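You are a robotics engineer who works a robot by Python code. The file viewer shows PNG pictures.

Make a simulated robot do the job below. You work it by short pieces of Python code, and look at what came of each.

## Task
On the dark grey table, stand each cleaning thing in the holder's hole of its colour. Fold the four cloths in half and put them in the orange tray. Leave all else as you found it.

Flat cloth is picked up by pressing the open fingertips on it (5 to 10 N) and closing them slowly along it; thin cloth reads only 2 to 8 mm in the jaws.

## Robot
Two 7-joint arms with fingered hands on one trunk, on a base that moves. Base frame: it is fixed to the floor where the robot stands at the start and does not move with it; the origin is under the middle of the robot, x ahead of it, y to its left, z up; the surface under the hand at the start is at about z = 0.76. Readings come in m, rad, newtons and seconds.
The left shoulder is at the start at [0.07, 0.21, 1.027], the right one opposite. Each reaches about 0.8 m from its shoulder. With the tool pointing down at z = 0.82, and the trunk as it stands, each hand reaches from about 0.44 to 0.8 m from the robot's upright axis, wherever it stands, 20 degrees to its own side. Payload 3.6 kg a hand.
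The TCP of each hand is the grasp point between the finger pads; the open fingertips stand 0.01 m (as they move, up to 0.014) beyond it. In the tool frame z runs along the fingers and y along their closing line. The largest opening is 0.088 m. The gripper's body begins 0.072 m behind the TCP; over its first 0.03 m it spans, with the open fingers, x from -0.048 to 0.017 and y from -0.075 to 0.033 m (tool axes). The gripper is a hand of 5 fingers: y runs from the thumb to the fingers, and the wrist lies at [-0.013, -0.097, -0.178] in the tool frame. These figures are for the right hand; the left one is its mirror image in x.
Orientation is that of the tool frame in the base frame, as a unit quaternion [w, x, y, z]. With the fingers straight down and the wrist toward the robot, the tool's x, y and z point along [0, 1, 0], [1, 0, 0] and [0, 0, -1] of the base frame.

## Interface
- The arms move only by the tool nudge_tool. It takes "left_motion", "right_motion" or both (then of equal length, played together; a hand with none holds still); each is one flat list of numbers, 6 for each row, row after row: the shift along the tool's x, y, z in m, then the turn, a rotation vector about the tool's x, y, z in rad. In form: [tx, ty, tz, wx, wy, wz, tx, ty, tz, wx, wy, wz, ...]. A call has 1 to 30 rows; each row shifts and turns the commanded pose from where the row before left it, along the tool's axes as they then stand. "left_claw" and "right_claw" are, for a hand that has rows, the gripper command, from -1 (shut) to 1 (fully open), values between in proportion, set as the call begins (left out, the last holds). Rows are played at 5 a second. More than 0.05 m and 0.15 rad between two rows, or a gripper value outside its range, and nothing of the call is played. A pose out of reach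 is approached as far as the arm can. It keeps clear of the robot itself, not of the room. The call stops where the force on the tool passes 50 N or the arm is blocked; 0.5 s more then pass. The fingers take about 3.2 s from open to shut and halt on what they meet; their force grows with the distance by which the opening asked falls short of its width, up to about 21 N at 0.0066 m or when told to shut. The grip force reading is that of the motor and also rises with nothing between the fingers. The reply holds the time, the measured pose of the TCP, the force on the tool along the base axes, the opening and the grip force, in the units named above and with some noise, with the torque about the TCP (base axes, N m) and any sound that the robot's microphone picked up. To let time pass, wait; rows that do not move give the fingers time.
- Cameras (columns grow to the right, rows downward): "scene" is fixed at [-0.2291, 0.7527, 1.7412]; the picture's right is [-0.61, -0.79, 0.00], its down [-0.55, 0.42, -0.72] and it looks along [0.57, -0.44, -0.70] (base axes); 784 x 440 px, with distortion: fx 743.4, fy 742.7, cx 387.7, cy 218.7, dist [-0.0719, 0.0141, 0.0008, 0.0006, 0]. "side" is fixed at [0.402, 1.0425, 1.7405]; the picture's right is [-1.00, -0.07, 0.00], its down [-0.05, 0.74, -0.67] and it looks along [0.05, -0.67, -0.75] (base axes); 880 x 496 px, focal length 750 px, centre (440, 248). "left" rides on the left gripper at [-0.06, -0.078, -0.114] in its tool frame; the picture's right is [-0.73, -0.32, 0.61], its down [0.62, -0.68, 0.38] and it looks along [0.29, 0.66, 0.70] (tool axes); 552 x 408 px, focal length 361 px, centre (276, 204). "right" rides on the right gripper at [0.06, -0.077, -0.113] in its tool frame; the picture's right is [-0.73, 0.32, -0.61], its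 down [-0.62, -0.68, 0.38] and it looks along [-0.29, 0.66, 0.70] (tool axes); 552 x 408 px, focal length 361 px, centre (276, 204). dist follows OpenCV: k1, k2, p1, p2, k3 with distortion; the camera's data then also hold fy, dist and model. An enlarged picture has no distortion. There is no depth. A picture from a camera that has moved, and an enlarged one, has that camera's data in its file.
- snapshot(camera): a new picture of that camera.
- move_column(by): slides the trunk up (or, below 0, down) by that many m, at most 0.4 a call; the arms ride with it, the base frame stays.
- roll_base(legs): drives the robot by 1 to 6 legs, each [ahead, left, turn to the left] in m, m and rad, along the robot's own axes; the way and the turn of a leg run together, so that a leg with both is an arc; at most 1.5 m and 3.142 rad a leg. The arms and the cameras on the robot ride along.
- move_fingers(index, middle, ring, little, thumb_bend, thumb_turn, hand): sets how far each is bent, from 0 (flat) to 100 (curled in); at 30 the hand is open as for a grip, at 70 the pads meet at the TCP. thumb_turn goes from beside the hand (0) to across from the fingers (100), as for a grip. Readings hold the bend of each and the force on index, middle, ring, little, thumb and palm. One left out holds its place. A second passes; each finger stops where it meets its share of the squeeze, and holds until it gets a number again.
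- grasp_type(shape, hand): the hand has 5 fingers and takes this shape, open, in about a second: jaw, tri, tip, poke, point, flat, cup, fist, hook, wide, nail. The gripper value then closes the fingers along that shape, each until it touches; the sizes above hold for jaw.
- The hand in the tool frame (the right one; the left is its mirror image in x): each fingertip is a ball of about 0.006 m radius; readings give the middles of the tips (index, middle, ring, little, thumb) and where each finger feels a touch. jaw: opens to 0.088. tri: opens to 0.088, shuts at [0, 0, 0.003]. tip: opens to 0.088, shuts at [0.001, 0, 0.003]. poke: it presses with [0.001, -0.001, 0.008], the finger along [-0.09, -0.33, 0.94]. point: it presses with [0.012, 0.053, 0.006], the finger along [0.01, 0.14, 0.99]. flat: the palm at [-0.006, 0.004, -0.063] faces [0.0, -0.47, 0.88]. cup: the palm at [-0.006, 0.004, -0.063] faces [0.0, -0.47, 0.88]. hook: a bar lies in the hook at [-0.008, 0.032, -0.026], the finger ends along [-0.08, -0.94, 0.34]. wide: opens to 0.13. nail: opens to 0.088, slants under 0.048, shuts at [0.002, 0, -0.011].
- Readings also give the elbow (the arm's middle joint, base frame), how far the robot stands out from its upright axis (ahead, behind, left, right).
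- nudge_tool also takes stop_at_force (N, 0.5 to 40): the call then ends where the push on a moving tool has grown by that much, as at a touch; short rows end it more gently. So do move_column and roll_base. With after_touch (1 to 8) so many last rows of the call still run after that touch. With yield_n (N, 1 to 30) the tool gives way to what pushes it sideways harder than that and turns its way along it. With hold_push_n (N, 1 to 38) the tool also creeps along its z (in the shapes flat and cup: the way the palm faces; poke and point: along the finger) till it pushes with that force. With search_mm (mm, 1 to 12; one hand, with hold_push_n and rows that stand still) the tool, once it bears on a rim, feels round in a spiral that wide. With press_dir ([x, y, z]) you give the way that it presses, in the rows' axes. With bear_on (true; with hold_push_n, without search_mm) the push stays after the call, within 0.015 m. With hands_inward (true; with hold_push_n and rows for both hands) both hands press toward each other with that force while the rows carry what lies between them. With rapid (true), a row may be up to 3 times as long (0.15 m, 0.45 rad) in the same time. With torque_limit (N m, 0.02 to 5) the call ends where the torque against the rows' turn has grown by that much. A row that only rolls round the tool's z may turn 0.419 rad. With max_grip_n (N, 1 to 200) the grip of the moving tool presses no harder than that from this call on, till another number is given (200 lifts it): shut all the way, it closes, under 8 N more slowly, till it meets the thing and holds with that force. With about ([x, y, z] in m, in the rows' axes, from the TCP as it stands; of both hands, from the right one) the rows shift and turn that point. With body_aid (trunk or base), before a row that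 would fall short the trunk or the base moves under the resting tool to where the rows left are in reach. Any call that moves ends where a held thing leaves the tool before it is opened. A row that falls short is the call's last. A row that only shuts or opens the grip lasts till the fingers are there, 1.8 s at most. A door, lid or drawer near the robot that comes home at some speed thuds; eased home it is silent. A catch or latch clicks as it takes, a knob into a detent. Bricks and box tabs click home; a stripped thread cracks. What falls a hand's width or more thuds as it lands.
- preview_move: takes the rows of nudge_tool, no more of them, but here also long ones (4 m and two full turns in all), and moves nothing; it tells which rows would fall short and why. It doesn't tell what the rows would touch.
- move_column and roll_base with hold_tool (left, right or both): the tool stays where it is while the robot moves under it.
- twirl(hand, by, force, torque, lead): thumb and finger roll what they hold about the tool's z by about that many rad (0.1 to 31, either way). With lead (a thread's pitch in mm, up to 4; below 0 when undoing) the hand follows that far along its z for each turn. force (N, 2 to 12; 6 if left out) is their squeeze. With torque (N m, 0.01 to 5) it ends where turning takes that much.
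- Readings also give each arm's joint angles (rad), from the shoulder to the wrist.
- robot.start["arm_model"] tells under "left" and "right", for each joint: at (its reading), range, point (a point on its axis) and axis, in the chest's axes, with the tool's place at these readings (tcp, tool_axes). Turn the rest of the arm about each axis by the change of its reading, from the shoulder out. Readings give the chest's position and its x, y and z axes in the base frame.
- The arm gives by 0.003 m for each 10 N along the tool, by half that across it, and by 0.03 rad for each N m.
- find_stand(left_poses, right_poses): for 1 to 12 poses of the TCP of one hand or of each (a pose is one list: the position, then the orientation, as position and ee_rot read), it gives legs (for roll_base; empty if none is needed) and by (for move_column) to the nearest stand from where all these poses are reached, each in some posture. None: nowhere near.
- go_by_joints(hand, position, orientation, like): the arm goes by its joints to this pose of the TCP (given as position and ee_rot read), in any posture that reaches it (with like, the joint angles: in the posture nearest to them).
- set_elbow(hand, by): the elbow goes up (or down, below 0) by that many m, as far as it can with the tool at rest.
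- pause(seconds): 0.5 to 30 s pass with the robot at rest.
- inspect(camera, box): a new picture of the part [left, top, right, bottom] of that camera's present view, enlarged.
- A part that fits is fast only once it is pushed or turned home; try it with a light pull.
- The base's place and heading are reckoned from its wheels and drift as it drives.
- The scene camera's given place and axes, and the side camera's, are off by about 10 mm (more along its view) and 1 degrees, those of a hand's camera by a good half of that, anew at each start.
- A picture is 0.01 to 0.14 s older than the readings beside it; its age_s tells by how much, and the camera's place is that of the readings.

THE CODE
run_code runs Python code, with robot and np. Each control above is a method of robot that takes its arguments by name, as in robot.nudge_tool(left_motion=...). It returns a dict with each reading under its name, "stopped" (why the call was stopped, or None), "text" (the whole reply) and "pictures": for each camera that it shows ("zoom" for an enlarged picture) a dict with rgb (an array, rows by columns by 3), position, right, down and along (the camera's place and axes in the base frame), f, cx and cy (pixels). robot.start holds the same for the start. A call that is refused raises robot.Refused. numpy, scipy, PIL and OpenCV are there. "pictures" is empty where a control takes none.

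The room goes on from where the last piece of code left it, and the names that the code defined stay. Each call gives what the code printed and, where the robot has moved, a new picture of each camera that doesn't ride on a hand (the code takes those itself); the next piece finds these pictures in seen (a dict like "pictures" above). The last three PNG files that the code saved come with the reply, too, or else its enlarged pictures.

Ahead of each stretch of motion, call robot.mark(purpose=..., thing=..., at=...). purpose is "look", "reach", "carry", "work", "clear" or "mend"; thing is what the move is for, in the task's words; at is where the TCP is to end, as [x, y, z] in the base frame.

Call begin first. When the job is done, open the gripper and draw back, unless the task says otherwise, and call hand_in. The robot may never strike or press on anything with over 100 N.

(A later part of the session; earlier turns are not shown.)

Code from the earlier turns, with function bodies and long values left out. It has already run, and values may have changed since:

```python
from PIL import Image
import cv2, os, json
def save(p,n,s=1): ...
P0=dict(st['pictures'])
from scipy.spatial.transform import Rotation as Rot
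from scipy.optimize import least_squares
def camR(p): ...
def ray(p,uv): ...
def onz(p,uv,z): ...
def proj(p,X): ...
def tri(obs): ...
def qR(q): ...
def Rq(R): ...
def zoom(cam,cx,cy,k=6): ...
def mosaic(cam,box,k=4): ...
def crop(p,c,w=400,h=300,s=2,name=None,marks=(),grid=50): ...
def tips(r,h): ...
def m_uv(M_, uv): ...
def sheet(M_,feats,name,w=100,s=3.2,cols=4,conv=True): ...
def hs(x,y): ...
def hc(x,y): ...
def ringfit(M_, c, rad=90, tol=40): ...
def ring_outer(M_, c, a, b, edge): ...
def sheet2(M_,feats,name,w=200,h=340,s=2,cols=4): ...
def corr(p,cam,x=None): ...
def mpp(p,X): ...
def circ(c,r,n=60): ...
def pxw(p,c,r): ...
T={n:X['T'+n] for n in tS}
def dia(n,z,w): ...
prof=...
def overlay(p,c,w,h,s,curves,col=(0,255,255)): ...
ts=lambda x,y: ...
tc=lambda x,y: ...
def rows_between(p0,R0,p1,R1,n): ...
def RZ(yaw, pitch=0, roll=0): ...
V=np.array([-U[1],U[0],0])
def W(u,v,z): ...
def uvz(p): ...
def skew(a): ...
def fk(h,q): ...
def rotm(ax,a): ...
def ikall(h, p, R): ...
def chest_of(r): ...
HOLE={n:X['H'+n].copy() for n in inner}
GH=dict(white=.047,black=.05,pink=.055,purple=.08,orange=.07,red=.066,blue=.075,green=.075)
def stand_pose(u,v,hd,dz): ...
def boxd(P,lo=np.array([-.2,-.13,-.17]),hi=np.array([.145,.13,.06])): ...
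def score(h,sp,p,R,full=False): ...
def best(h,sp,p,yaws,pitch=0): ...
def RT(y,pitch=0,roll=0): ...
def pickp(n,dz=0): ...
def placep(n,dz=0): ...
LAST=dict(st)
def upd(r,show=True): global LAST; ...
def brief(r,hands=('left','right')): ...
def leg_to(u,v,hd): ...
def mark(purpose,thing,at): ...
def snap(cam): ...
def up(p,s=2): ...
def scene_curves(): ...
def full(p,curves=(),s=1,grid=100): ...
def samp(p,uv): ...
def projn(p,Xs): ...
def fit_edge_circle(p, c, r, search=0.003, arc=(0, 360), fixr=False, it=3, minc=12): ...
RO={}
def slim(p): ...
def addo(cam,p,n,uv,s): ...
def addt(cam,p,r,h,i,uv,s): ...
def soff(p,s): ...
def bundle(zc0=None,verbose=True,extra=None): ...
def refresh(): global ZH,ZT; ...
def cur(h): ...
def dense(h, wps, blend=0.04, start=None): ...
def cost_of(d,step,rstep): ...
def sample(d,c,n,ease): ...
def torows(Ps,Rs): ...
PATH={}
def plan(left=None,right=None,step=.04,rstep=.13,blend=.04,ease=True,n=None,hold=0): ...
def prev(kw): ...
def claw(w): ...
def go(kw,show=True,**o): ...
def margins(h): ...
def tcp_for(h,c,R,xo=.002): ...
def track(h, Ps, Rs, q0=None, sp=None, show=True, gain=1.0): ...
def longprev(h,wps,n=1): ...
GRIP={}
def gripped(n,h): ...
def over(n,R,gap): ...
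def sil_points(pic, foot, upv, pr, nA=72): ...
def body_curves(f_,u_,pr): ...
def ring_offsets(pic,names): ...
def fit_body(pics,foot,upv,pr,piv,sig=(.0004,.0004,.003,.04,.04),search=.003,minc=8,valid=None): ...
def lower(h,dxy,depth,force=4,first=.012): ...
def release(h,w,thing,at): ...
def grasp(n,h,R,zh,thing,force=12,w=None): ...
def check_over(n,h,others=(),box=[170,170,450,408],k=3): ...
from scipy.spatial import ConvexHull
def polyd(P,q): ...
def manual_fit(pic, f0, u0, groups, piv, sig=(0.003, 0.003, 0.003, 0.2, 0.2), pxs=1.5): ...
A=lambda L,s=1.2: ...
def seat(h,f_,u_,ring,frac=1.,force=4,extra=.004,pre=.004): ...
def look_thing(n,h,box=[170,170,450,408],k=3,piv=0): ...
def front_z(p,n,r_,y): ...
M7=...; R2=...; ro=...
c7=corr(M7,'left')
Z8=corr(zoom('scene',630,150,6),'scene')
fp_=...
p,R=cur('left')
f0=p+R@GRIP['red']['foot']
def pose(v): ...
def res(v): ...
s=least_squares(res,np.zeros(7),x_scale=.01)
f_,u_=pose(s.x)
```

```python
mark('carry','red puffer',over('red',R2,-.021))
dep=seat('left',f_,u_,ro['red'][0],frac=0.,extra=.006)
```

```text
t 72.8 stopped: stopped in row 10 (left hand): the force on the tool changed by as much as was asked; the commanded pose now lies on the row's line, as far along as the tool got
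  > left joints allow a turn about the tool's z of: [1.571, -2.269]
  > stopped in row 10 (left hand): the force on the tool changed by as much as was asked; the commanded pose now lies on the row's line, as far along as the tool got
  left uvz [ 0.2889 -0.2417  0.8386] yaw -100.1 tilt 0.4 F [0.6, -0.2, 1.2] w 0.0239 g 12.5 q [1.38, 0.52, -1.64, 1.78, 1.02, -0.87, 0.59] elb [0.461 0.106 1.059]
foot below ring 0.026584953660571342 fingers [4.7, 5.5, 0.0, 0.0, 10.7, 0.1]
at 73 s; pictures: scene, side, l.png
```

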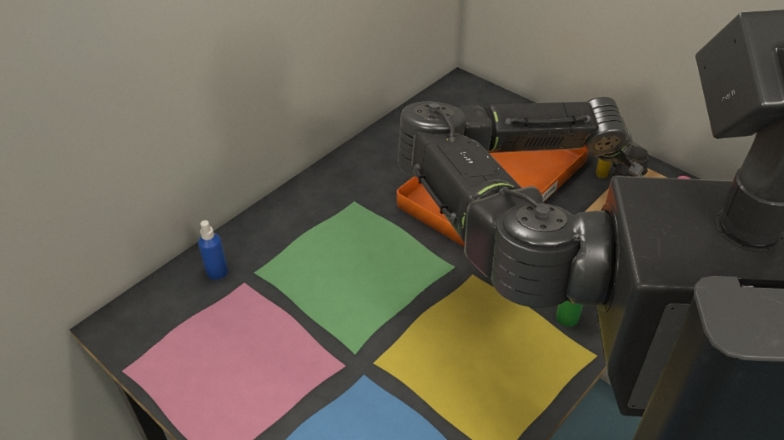

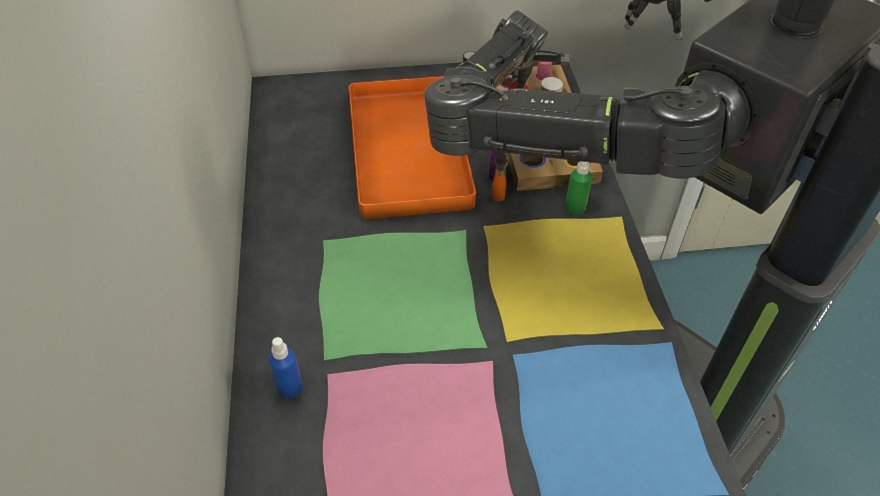

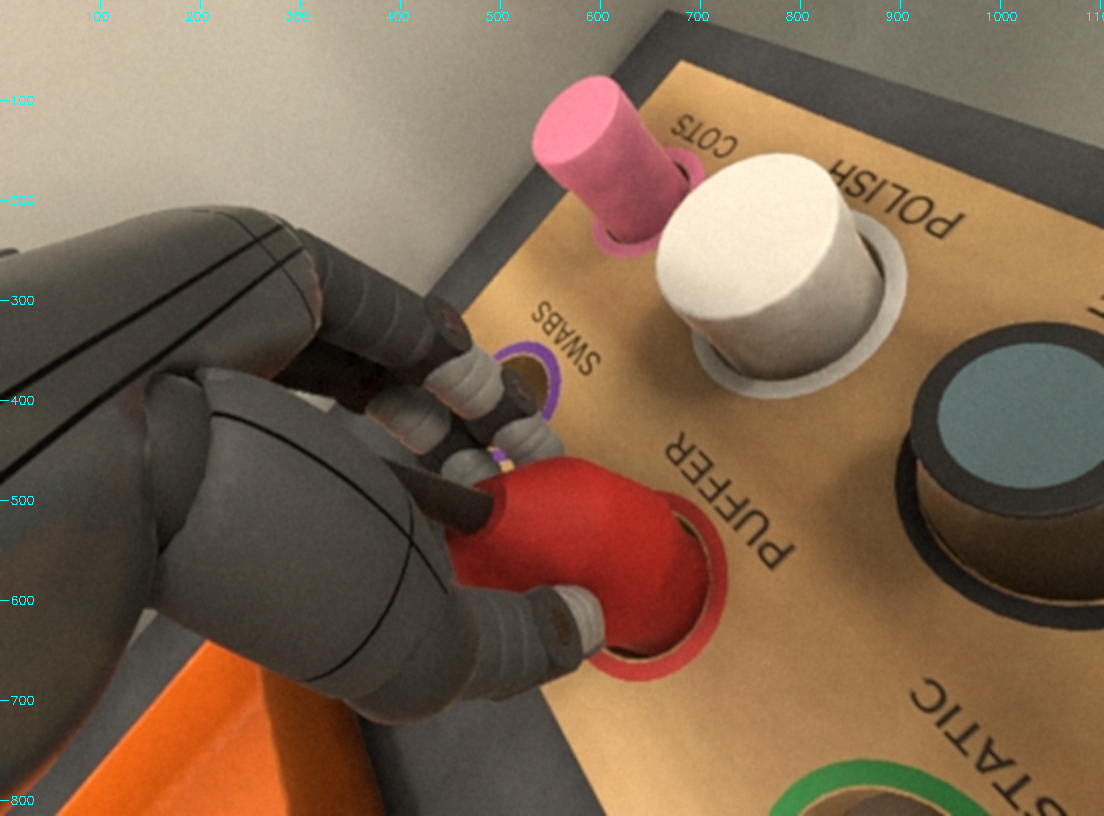

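```python
GH.update(yellow=.084,purple=.08,orange=.066,green=.074,blue=.074)
YR=dict(yellow=(-30,5),purple=(0,-28),orange=(5,5),green=(40,0))
wp=[(W(.1,-.3,.95),RT(-30))]
for n,(y1,y2) in YR.items(): wp+=[(pickp(n,.11),RT(y1)),(pickp(n),RT(y1)),(pickp(n,.13),RT(y1)),(placep(n,.13),RT(y2)),(placep(n),RT(y2)),(placep(n,.11),RT(y2))]
d_=dense('right',wp,.01); Ps,Rs=sample(d_,cost_of(d_,.04,.13),120,False); o=track('right',Ps,Rs)
print([(round(x[4],2)) for x in o[::3]])
sp=chest_of(LAST); print([round(float(min(boxd(sp[1].T@(x[2]-sp[0])),boxd(sp[1].T@(p+R@[.064,-.086,-.123]-sp[0]))+.02)),2) for x,p,R in list(zip(o,Ps,Rs))[::3]])
longprev('right',wp[:25])
for y in(-120,-105,-90):
    wp=[(cur('left')[0]+[0,0,.1],RT(-100)),(pickp('blue',.1),RT(-20)),(pickp('blue'),RT(-20)),(pickp('blue',.14),RT(-20)),(placep('blue',.14),RT(y)),(placep('blue'),RT(y))]; longprev('left',wp)
    d_=dense('left',wp,.01); o=track('left',*sample(d_,cost_of(d_,.04,.13),60,False))
```

```text
right q [ 1.85  0.48 -1.81  2.01 -1.84  0.86 -2.35] err 0.0000 margin 0.05 elbow min [-0.36 -0.32  1.11] max [ 0.08 -0.23  1.23]
[np.float64(0.01), np.float64(0.19), np.float64(0.36), np.float64(0.43), np.float64(0.5), np.float64(0.6), np.float64(0.48), np.float64(0.46), np.float64(0.47), np.float64(0.24), np.float64(0.1), np.float64(0.12), np.float64(0.14), np.float64(0.5), np.float64(0.51), np.float64(0.51), np.float64(0.51), np.float64(0.49), np.float64(0.46), np.float64(0.5), np.float64(0.55), np.float64(0.45), np.float64(0.47), np.float64(0.5), np.float64(0.45), np.float64(0.38), np.float64(0.4), np.float64(0.54), np.float64(0.29), np.float64(0.19), np.float64(0.23), np.float64(0.18), np.float64(0.19), np.float64(0.24), np.float64(0.29), np.float64(0.24), np.float64(0.29), np.float64(0.41), np.float64(0.5),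 np.float64(0.53), np.float64(0.5)]
[0.18, 0.22, 0.28, 0.34, 0.4, 0.4, 0.4, 0.33, 0.24, 0.15, 0.1, 0.1, 0.11, 0.17, 0.19, 0.19, 0.2, 0.25, 0.31, 0.34, 0.34, 0.34, 0.28, 0.22, 0.17, 0.16, 0.16, 0.15, 0.15, 0.15, 0.15, 0.14, 0.11, 0.08, 0.08, 0.08, 0.12, 0.18, 0.22, 0.22, 0.22]
preview 25 rows: ['right hand would fall short: row 5, 6, 7, 8, 9, 10, 11, 14, 15, 16, 17, 18, 19, 20, 21, 22, 23, 24, 25 (row 5: the arm would meet the other arm; short by 0.159 m and 0.314 rad; the last pose is in reach with the trunk moved by 0.1 m; with body_aid the robot looks for a place from which the rows are in reach)']
preview 6 rows: ['every row is in reach']
left q [ 1.21  0.99 -1.51  2.26  1.2  -0.86  0.11] err 0.0000 margin 0.10 elbow min [0.34 0.1  1.05] max [0.5  0.5  1.17]
preview 6 rows: ['every row is in reach']
left q [ 1.25  0.99 -1.58  2.34  0.92 -0.92  0.56] err 0.0000 margin 0.03 elbow min [0.34 0.1  1.05] max [0.5  0.5  1.18]
preview 6 rows: ['left hand would fall short: row 5 (row 5: joint 4 at its end (1 is at the shoulder); short by 0.179 m and 0.349 rad; another posture of the arm reaches the last pose; with body_aid the robot looks for a place from which the rows are in reach)']
left q [ 1.35  0.95 -1.72  2.41  0.71 -1.04  1.  ] err 0.0085 margin 0.00 elbow min [0.34 0.1  1.05] max [0.5  0.5  1.18]
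at 73 s; pictures: scene, side
```

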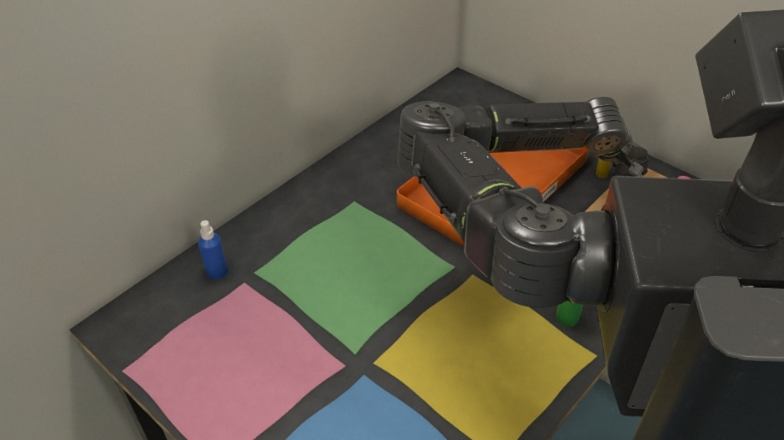

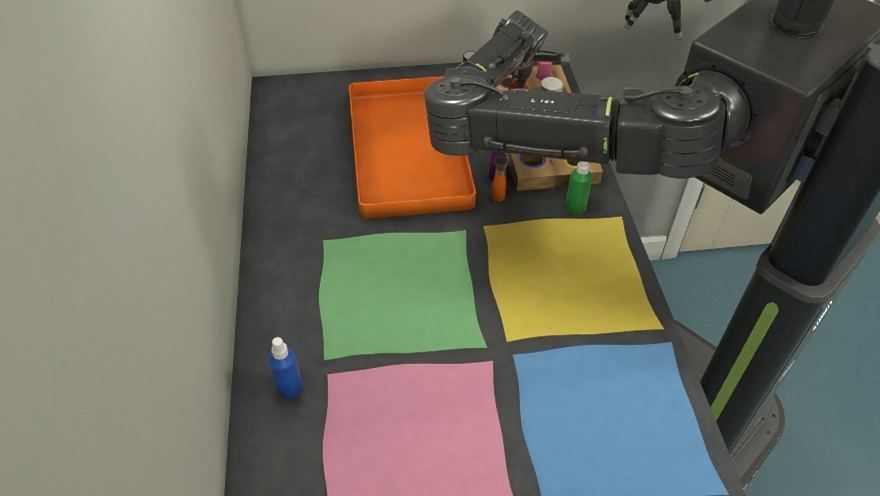

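```python
p0,R0=cur('left')
r=release('left',.054,'red puffer',p0+[0,0,.09]); print(r['left_width'])
Ry=RT(-30); py=pickp('yellow'); Rb=RT(-15); pb=pickp('blue')
mark('reach','yellow torch',py)
r=upd(robot.grasp_type(shape='tri',hand='right'),False)
kw=plan(left=[(p0+[0,0,.11],R0),(W(.45,-.1,.95),None),(pb+[0,0,.115],Rb),(pb+[0,0,.035],Rb)],right=[(W(.1,-.3,.95),None),(py+[0,0,.10],Ry),(py+[0,0,.03],Ry)],blend=.045)
track('left',*PATH['left']); track('right',*PATH['right'])
print(np.round([np.linalg.norm(a-b) for a,b in zip(PATH['left'][0],PATH['right'][0])],2)); print(np.array([uvz(x) for x in PATH['left'][0][:6]]))
if prev(kw):
    r=go(kw,right_claw=claw(.05)); fy=look_thing('yellow','right',box=[130,140,450,408]); os.rename('l.png','r.png'); fb=look_thing('blue','left',box=[130,140,450,408])
```

```text
0.0547
left q [ 1.06  1.88 -1.47  1.45  1.57 -0.58  0.32] err 0.0000 margin 0.33 elbow min [0.37 0.11 1.05] max [0.5  0.49 1.16]
right q [ 1.63  0.29 -1.86  1.31 -1.93  0.84 -2.28] err 0.0000 margin 0.02 elbow min [-0.36 -0.32  1.11] max [-0.   -0.23  1.17]
[0.29 0.28 0.25 0.24 0.26 0.28 0.3  0.33 0.35 0.38 0.4  0.43 0.46 0.49 0.52 0.55 0.58 0.61 0.65 0.68 0.71 0.75 0.77 0.77 0.77]
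[[ 0.2895 -0.2422  0.8379]
 [ 0.2894 -0.2421  0.8578]
 [ 0.2892 -0.2419  0.8977]
 [ 0.2961 -0.2355  0.9355]
 [ 0.3233 -0.2115  0.9489]
 [ 0.3532 -0.1851  0.9492]]
preview 24 rows: ['every row is in reach']
t 81.5 stopped: None
  > left joints allow a turn about the tool's z of: [1.222, -1.047]
  > right joints allow a turn about the tool's z of: [1.396, -0.349]
  left uvz [0.7417 0.3411 0.8754] yaw -14.7 tilt 0.3 F [0.4, -0.3, 0.8] w 0.0547 g 0.0 q [1.54, 1.9, -1.74, 1.48, 1.4, -0.75, 0.32] elb [0.382 0.485 1.112]
  right uvz [ 0.3745 -0.3313  0.8802] yaw -30.2 tilt 0.2 F [-0.6, -0.4, 0.8] w 0.0499 g 0.1 q [1.72, 0.27, -2.0, 1.33, -1.86, 0.76, -2.22] elb [ 0.003 -0.288  1.148]
body fit shift [-0.0005  0.001  -0.    ] tilt deg [-0.  0.] inl 92 / 133
body fit shift [-0.0005  0.0008 -0.    ] tilt deg [ 0. -0.] inl 126 / 167
at 81 s; pictures: scene, side, r.png, l.png
```

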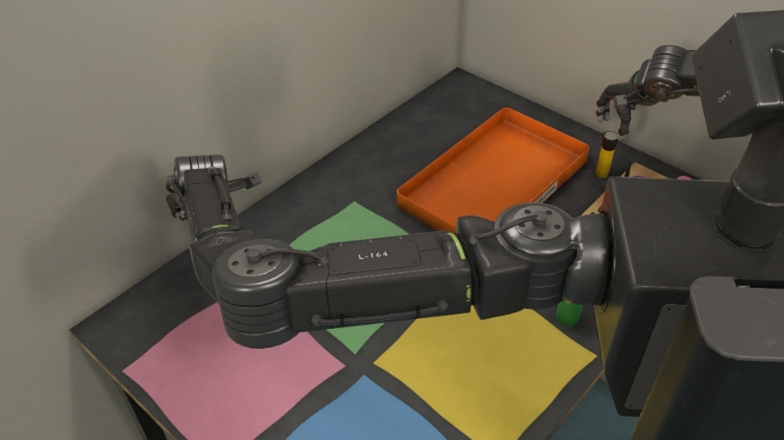

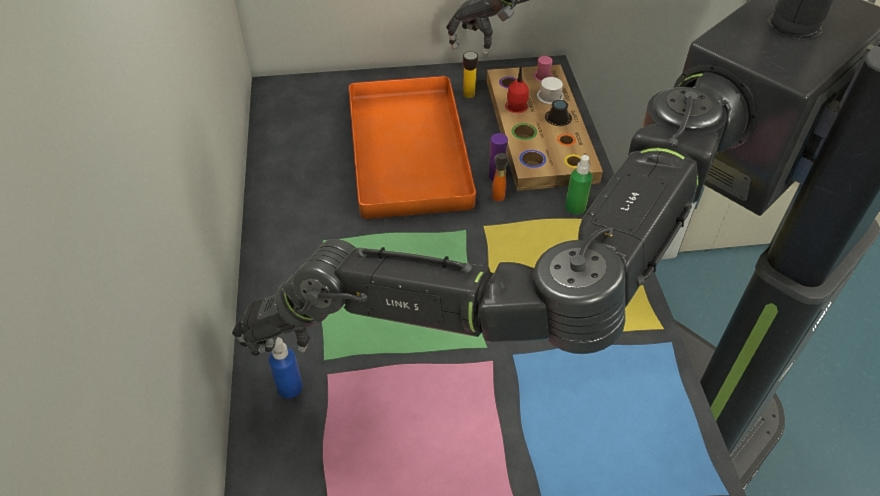

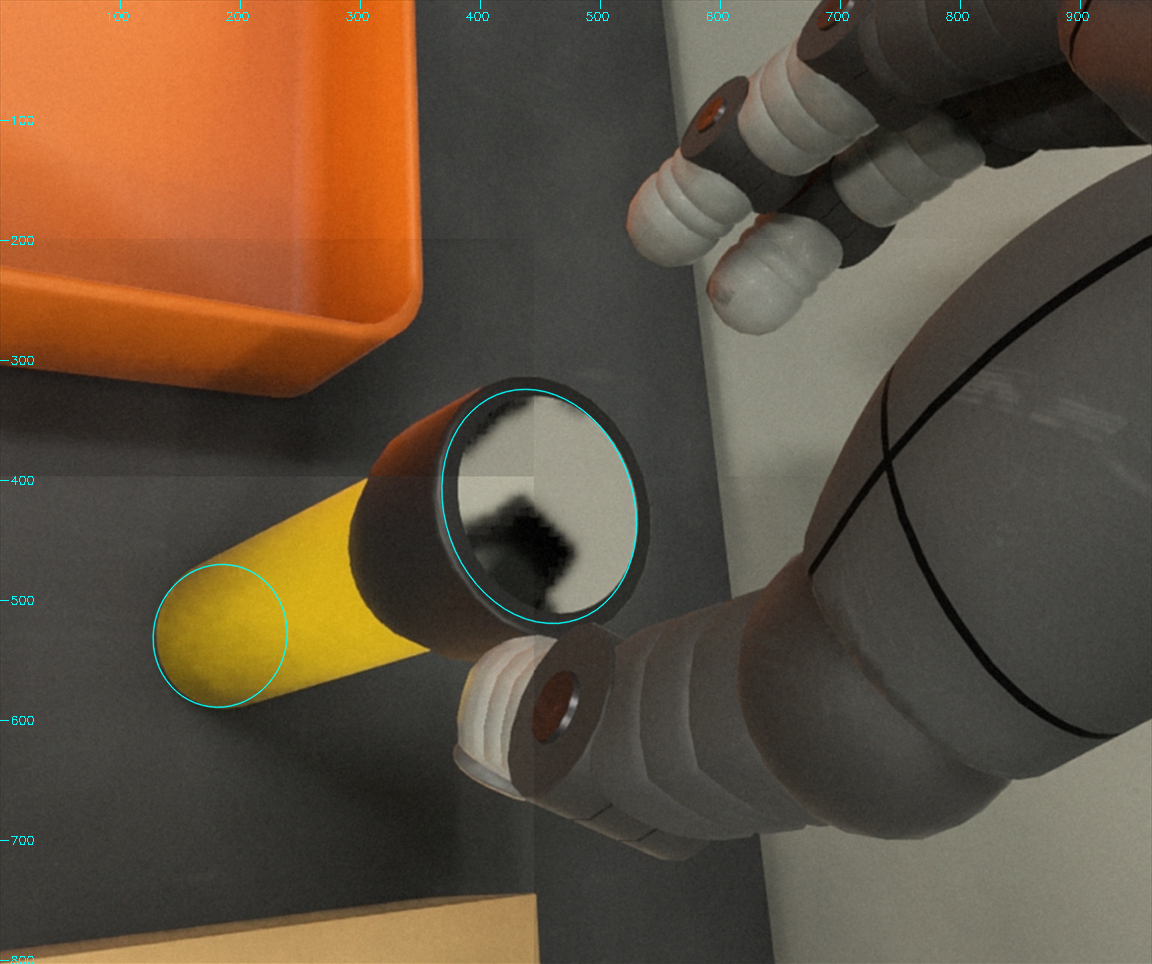

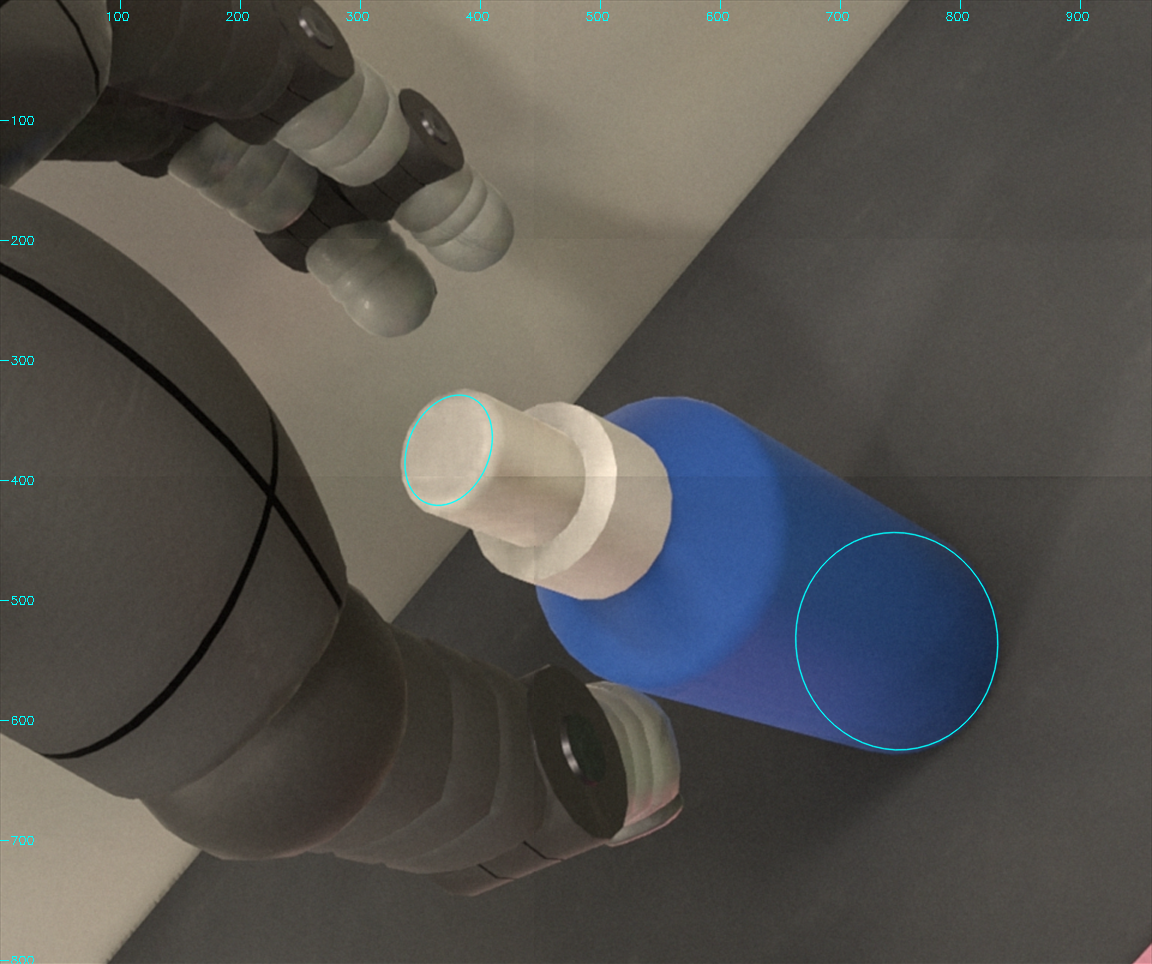

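```python
T['yellow'][:2]=fy[:2]; T['blue'][:2]=fb[:2]
prof['yellow']=[(0,.0118),(.0005,.0123),(.069,.0123),(.077,.0155),(.097,.0155),(.098,.0148)]
ok=grasp('yellow','right',Ry,.083,'yellow torch'); print(ok)
if ok:
    R2=RT(5); p2=over('yellow',R2,.012); p0,R0=cur('right'); mark('carry','yellow torch',over('yellow',R2,-.026))
    kw=plan(right=[(p0+[0,0,.085],R0),(W(.365,-.18,.945),None),(p2+[0,0,.04],R2),(p2,R2)],blend=.05); track('right',*PATH['right'])
    print('min dist to red',min(np.linalg.norm((x-HOLE['red'])[:2]) for x in PATH['right'][0]))
    if prev(kw): go(kw); d,u_,M7,ro=check_over('yellow','right',['blue','orange'],box=[150,160,450,408]); save(zoom('side',570,140,6),'a.png')
```

```text
t 84.4 stopped: None
  > right joints allow a turn about the tool's z of: [1.396, -0.349]
  right uvz [ 0.3719 -0.3315  0.8492] yaw -29.8 tilt 0.2 F [-0.1, -0.2, 0.8] w 0.0244 g 12.3 q [1.66, 0.26, -2.02, 1.31, -1.92, 0.71, -2.2] elb [ 0.005 -0.288  1.131]
[[0.0083, 0.0169, 0.0022], [-0.008, 0.018, 0.0032], [-0.0213, -0.0062, -0.051], [-0.0294, -0.0071, -0.0562], [-0.0003, -0.02, 0.0017]] [5.2, 5.3, 0.1, 0.0, 11.4, 0.0]
foot in tool [0.0008 0.0002 0.0827]
True
right q [ 1.72  0.48 -1.88  2.41 -2.28  0.98 -1.95] err 0.0000 margin 0.10 elbow min [-0.06 -0.31  1.12] max [ 0.   -0.29  1.19]
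min dist to red 0.07839432661984909
preview 13 rows: ['every row is in reach']
t 87.5 stopped: None
  > right joints allow a turn about the tool's z of: [2.269, -0.524]
  right uvz [ 0.213  -0.0673  0.8943] yaw 4.8 tilt 0.2 F [-0.4, -0.9, -0.1] w 0.0242 g 11.9 q [1.82, 0.45, -1.96, 2.41, -2.29, 0.91, -1.87] elb [-0.052 -0.306  1.175]
yellow [-0.0019 -0.0004  0.    ] (66, 90)
blue [-0.0017 -0.0004  0.    ] (46, 90)
orange [-0.0019 -0.0006  0.    ] (90, 90)
tips [[0.0083, 0.0169, 0.0022], [-0.008, 0.018, 0.0032], [-0.0003, -0.02, 0.0017]]
body fit shift [-0.0002 -0.0002 -0.0021] tilt deg [-0.1 -0.4] inl 79 / 128
foot - ring [0.0022 0.0004 0.0115] lean [-0.2 -0.2]
at 87 s; pictures: scene, side, l.png, a.png
```

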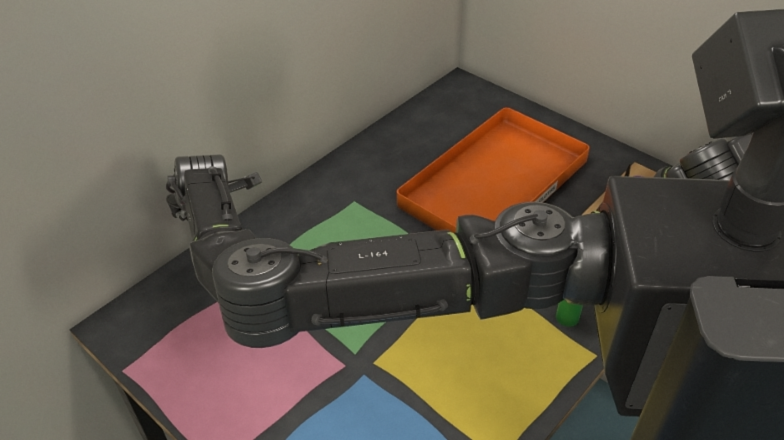

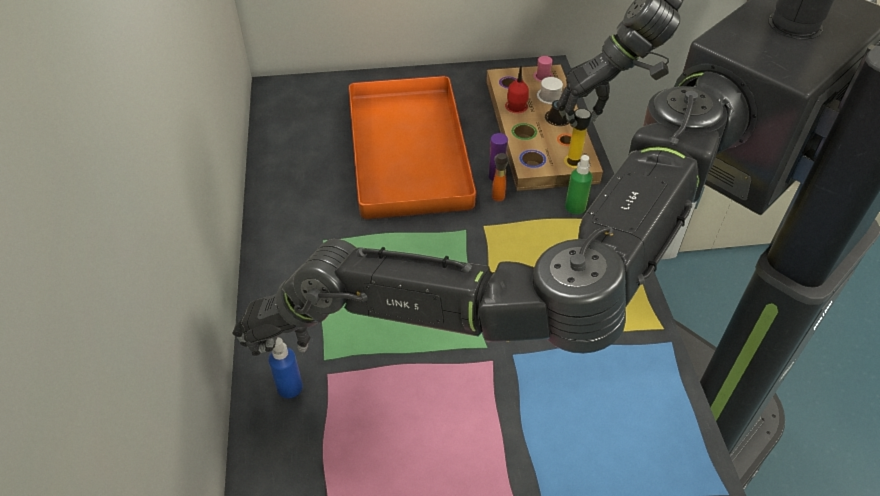

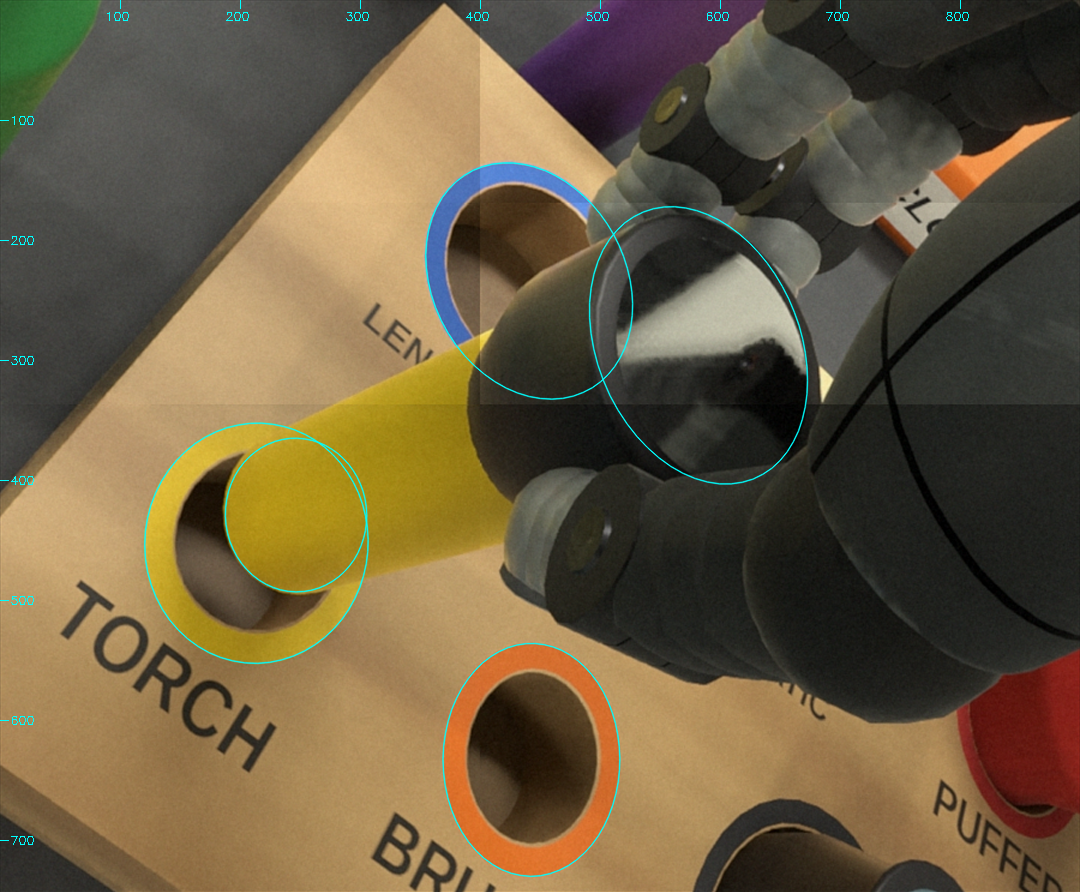

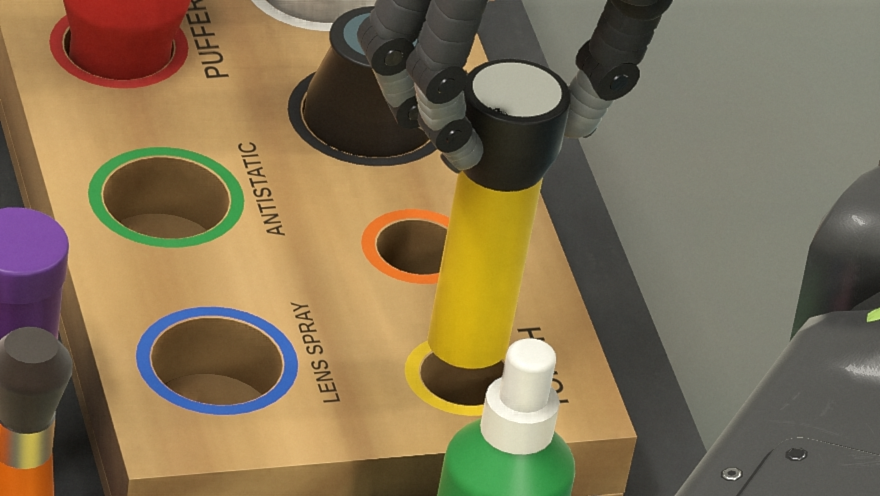

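```python
def two_view(n,h,M_,ro,extra=('side',),show=True):
    c=corr(M_,h); off=np.mean([ro[m][0]-HOLE[m] for m in ro],0); c2=dict(c); c2['position']=c['position']-off; p,R=cur(h); f0=p+R@GRIP[n]['foot']-off; pics=[c2]
    for cam in extra:
        uv=proj(corr(P0[cam],cam),f0+[0,0,.045]); pics.append(corr(zoom(cam,uv[0],uv[1],6),cam))
    f_,u_=fit_body(pics,f0,R@GRIP[n]['up'],prof[n],GRIP[n]['zh'],sig=(.0015,.0015,.003,.04,.04)); f_=f_+off
    print('two-view foot - ring',uvz(f_-ro[n][0]),'lean',np.degrees(uvz(u_)[:2]).round(1))
    ims=[overlay(pc,proj(pc,f_-off+[0,0,.04]),w,w,700/w,body_curves(f_-off,u_,[prof[n][1],prof[n][-2]])+[circ(HOLE[n],RO[n])]) for pc,w in zip(pics,(700,400,400))]
    Image.fromarray(np.hstack(ims)).save('tv.png'); return f_,u_
f_,u_=two_view('yellow','right',M7,ro)
if np.linalg.norm((f_-ro['yellow'][0]-d)[:2])<.002:
    mark('carry','yellow torch',over('yellow',R2,-.026)); dep=seat('right',f_,u_,ro['yellow'][0],frac=0.)
```

```text
body fit shift [-0.0016 -0.0008 -0.0003] tilt deg [ 0.8 -0.8] inl 245 / 285
two-view foot - ring [0.0016 0.0008 0.0133] lean [-0.7 -0.9]
t 90.2 stopped: stopped in row 10 (right hand): the force on the tool changed by as much as was asked; the commanded pose now lies on the row's line, as far along as the tool got
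  > right joints allow a turn about the tool's z of: [6.283, -0.524]
  > stopped in row 10 (right hand): the force on the tool changed by as much as was asked; the commanded pose now lies on the row's line, as far along as the tool got
  right uvz [ 0.2116 -0.0681  0.8572] yaw 4.9 tilt 0.3 F [0.3, -0.2, 0.3] w 0.0244 g 12.0 q [1.71, 0.44, -2.02, 2.38, -2.44, 0.92, -1.85] elb [-0.047 -0.309  1.142]
foot below ring 0.0237892010307158 fingers [7.0, 5.9, 0.0, 0.0, 11.9, 0.1]
at 90 s; pictures: scene, side, tv.png, l.png
```

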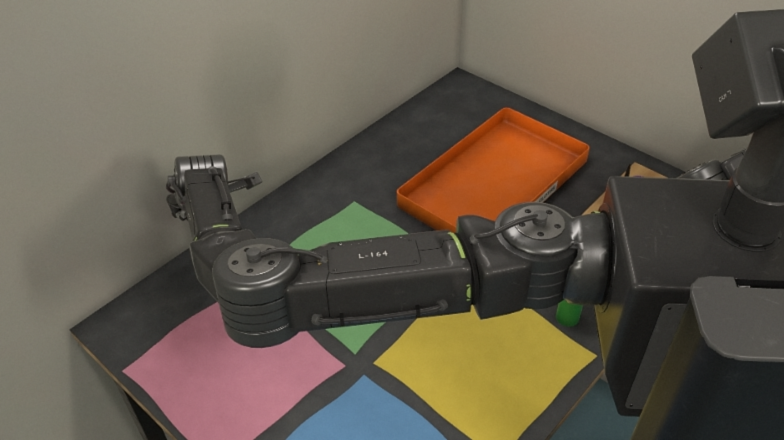

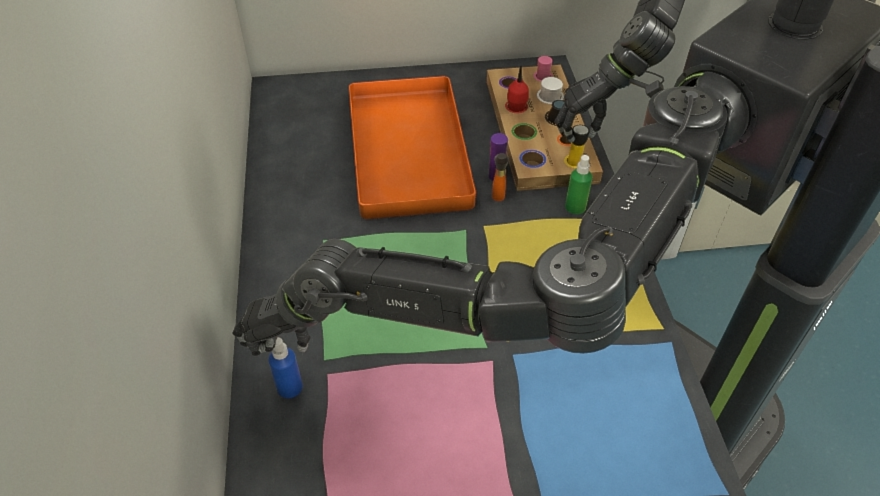

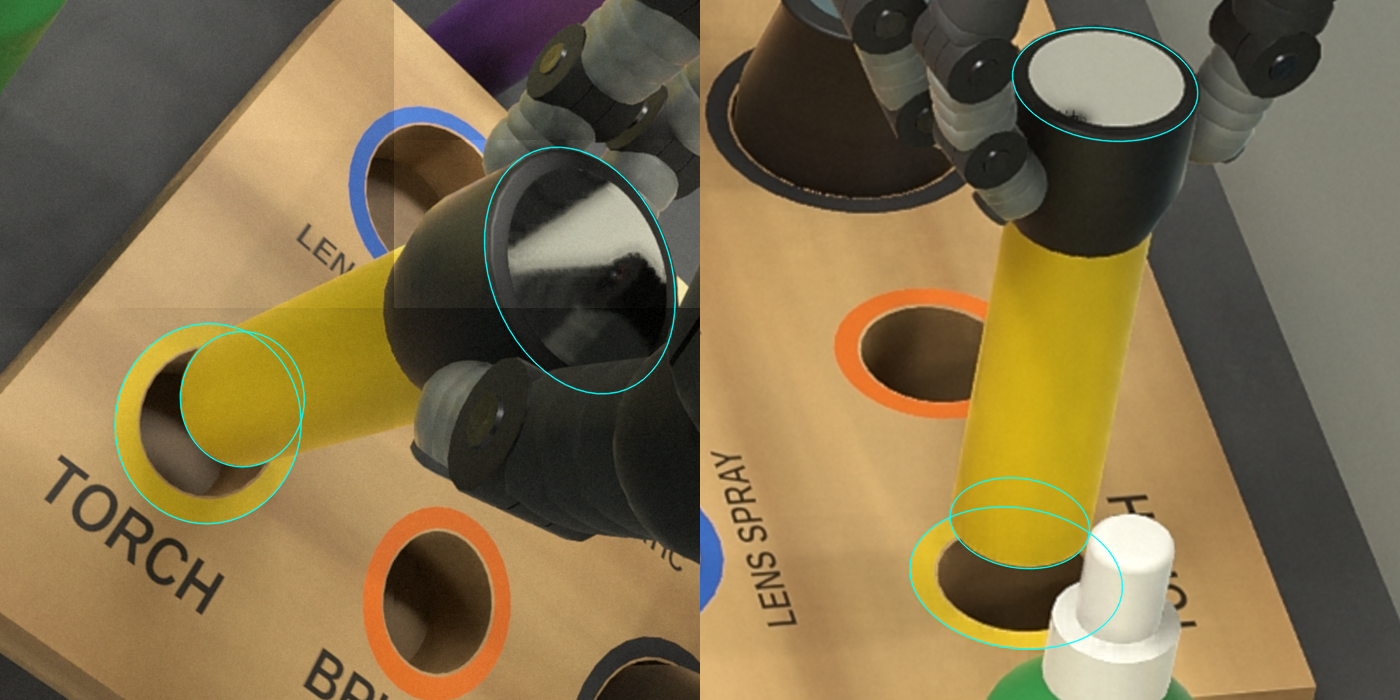

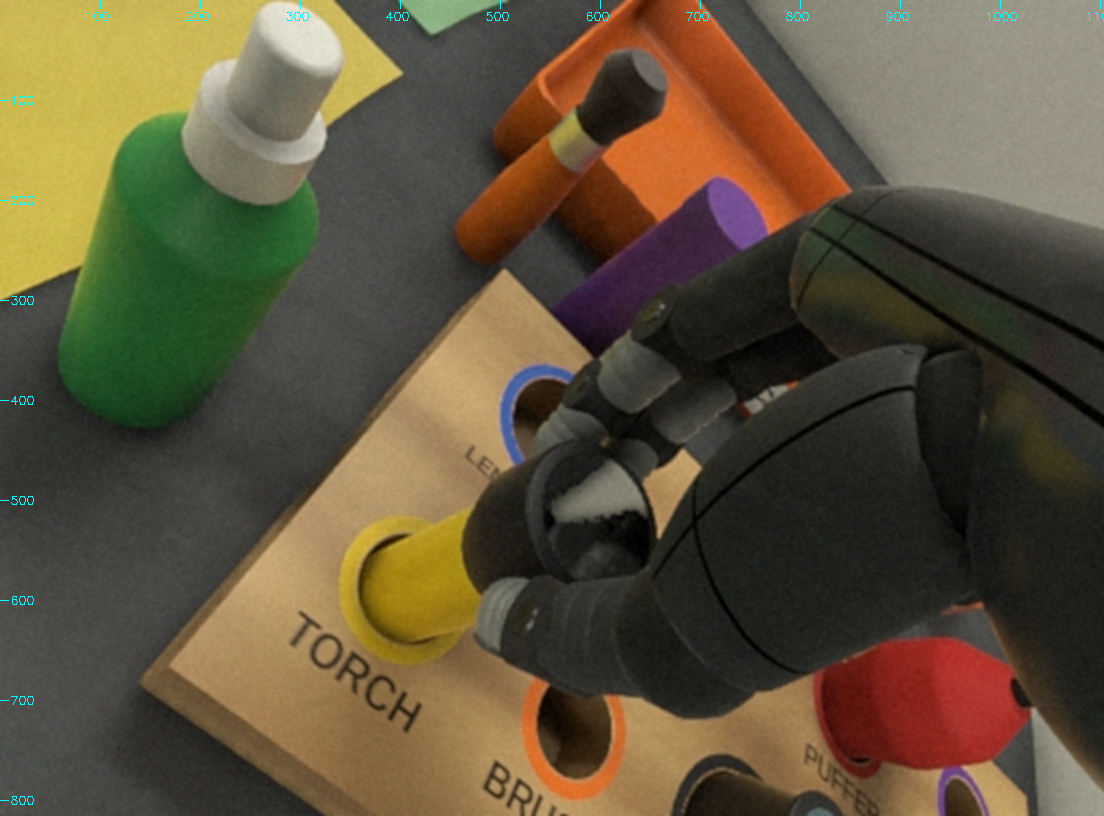

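```python
p0,R0=cur('right')
r=release('right',.047,'yellow torch',p0+[0,0,.05]); print(r['right_width'])
Rk=RT(0); pk=pickp('purple'); mark('reach','purple tube of swabs',pk)
kw=plan(right=[(p0+[0,0,.06],R0),(pk+[0,0,.065],Rk),(pk+[0,0,.03],Rk)],blend=.035); track('right',*PATH['right']); print(np.array([uvz(x) for x in PATH['right'][0]]))
if prev(kw):
    r=go(kw); fp=look_thing('purple','right',box=[130,140,450,408])
    wp=[]
    for n in('purple','orange','green'):
        y1,y2=YR[n]; wp+=[(pickp(n,.07),RT(y1)),(pickp(n),RT(y1)),(pickp(n,.11),RT(y1)),(placep(n,.11),RT(y2)),(placep(n),RT(y2)),(placep(n,.07),RT(y2))]
    longprev('right',wp)
```

```text
0.0472
right q [ 1.7   0.11 -1.89  1.83 -2.12  0.85 -2.04] err 0.0000 margin 0.12 elbow min [-0.06 -0.31  1.12] max [ 0.05 -0.26  1.17]
[[ 0.2114 -0.068   0.8567]
 [ 0.2115 -0.0681  0.8764]
 [ 0.2246 -0.0686  0.9114]
 [ 0.2631 -0.0702  0.9152]
 [ 0.3024 -0.0717  0.9137]
 [ 0.3415 -0.0733  0.9107]
 [ 0.3576 -0.074   0.8903]
 [ 0.3581 -0.074   0.8765]]
preview 7 rows: ['every row is in reach']
t 94.1 stopped: None
  > right joints allow a turn about the tool's z of: [1.396, -0.349]
  right uvz [ 0.358  -0.073   0.8774] yaw 0.5 tilt 0.1 F [0.5, -0.4, 0.7] w 0.0473 g 0.0 q [1.75, 0.1, -1.93, 1.84, -2.12, 0.81, -2.01] elb [ 0.045 -0.259  1.16 ]
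body fit shift [-0.0012 -0.0005  0.0001] tilt deg [0. 0.] inl 99 / 157
preview 18 rows: ['every row is in reach']
at 94 s; pictures: scene, side, l.png
```

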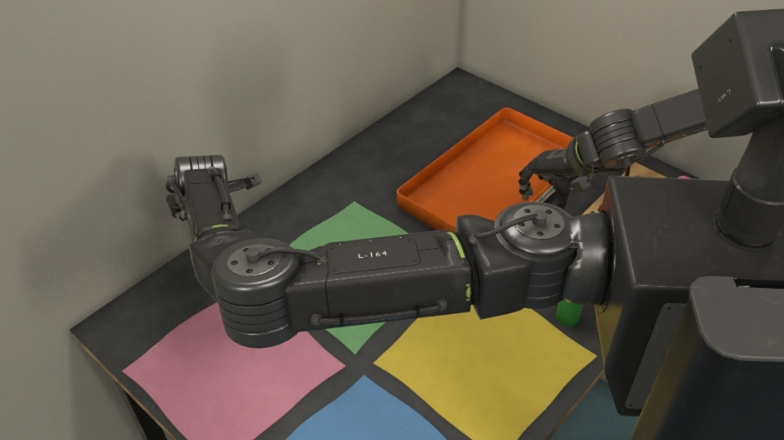

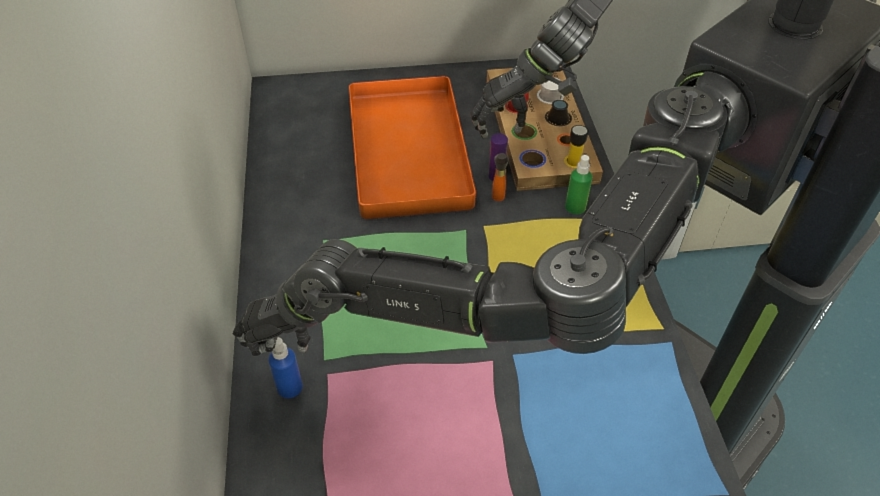

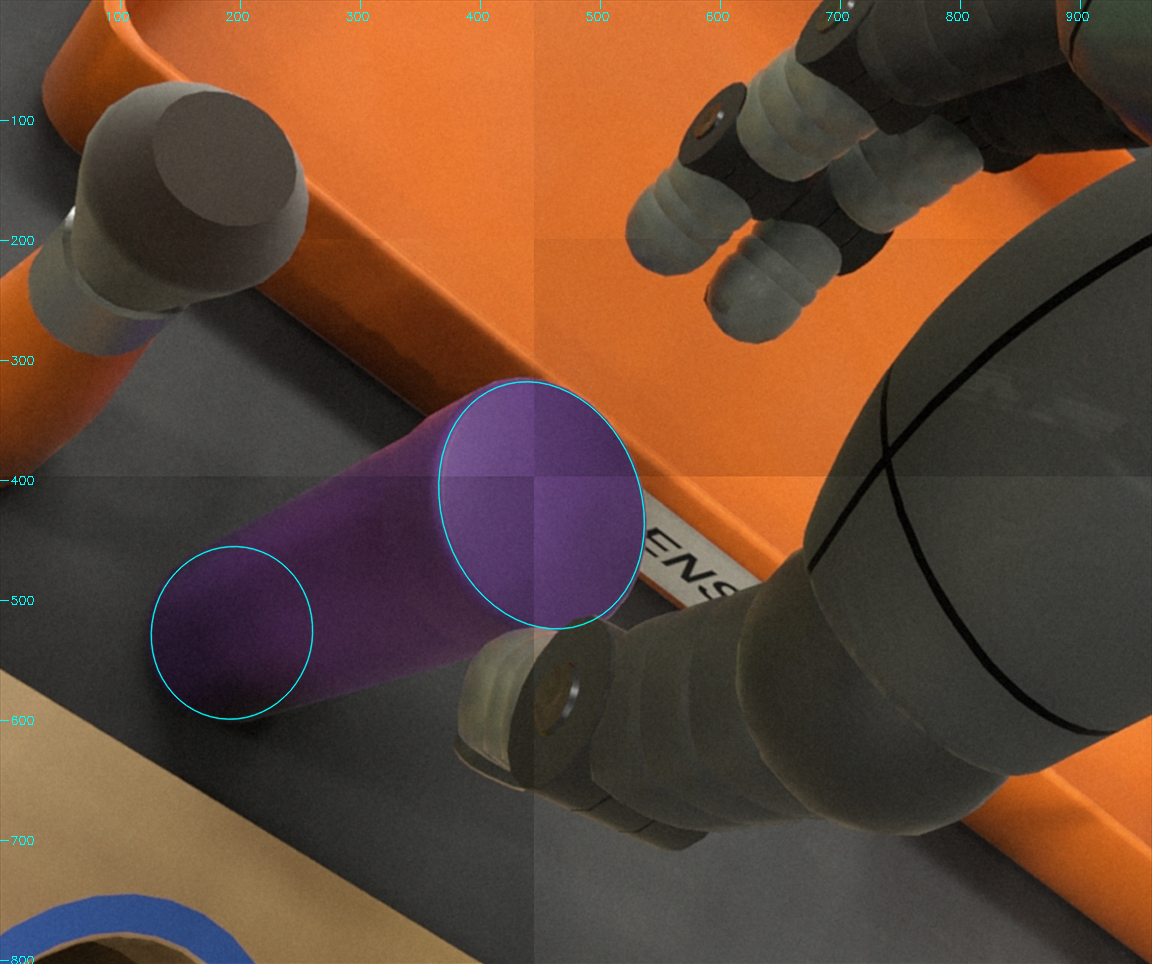

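```python
T['purple'][:2]=fp[:2]
ok=grasp('purple','right',Rk,.074,'purple tube of swabs'); print(ok)
if ok:
    R2=RT(-28); p2=over('purple',R2,.012); p0,R0=cur('right'); mark('carry','purple tube of swabs',over('purple',R2,-.026))
    kw=plan(right=[(p0+[0,0,.07]-.004*V,R0),(W(.375,-.29,.925),None),(p2+[0,0,.035],R2),(p2,R2)],blend=.05); track('right',*PATH['right'])
    print('min dist to red',min(np.linalg.norm((x-HOLE['red'])[:2]) for x in PATH['right'][0]))
    if prev(kw): go(kw); d,u_,M7,ro=check_over('purple','right',[],box=[150,160,450,408]); f_,u_=two_view('purple','right',M7,ro,('side','scene'))
```

```text
t 96.8 stopped: None
  > right joints allow a turn about the tool's z of: [1.396, -0.349]
  right uvz [ 0.3567 -0.0749  0.8403] yaw -0.1 tilt 0.2 F [0.1, 0.0, 0.2] w 0.0229 g 12.0 q [1.66, 0.09, -1.97, 1.81, -2.22, 0.79, -1.96] elb [ 0.049 -0.26   1.134]
[[0.0084, 0.0165, 0.0037], [-0.0067, 0.017, 0.0026], [-0.0206, -0.0058, -0.051], [-0.0302, -0.0057, -0.0558], [0.0006, -0.0185, 0.0021]] [6.3, 5.8, 0.0, 0.0, 11.2, 0.0]
foot in tool [0.0003 0.0001 0.0738]
True
right q [ 1.67  0.58 -1.87  1.71 -2.06  0.87 -2.18] err 0.0000 margin 0.52 elbow min [-0.08 -0.32  1.12] max [ 0.05 -0.26  1.17]
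min dist to red 0.07591226749707644
preview 11 rows: ['every row is in reach']
t 99.5 stopped: None
  > right joints allow a turn about the tool's z of: [1.745, -0.349]
  right uvz [ 0.2887 -0.3213  0.8854] yaw -28.1 tilt 0.4 F [0.2, -0.1, -0.1] w 0.0221 g 11.6 q [1.79, 0.54, -2.03, 1.73, -2.02, 0.78, -2.1] elb [-0.078 -0.315  1.165]
purple [-0.0001 -0.0007  0.    ] (62, 90)
tips [[0.0084, 0.0165, 0.0037], [-0.0067, 0.017, 0.0026], [0.0006, -0.0185, 0.0021]]
body fit shift [-0.0003 -0.0002  0.0001] tilt deg [0.1 0.8] inl 87 / 132
foot - ring [-0.0026  0.0007  0.0137] lean [1.1 0.3]
body fit shift [-0.001   0.0005  0.0008] tilt deg [-0.1  0.1] inl 325 / 415
two-view foot - ring [-0.0025  0.001   0.0144] lean [0.4 0.6]
at 99 s; pictures: scene, side, l.png
```

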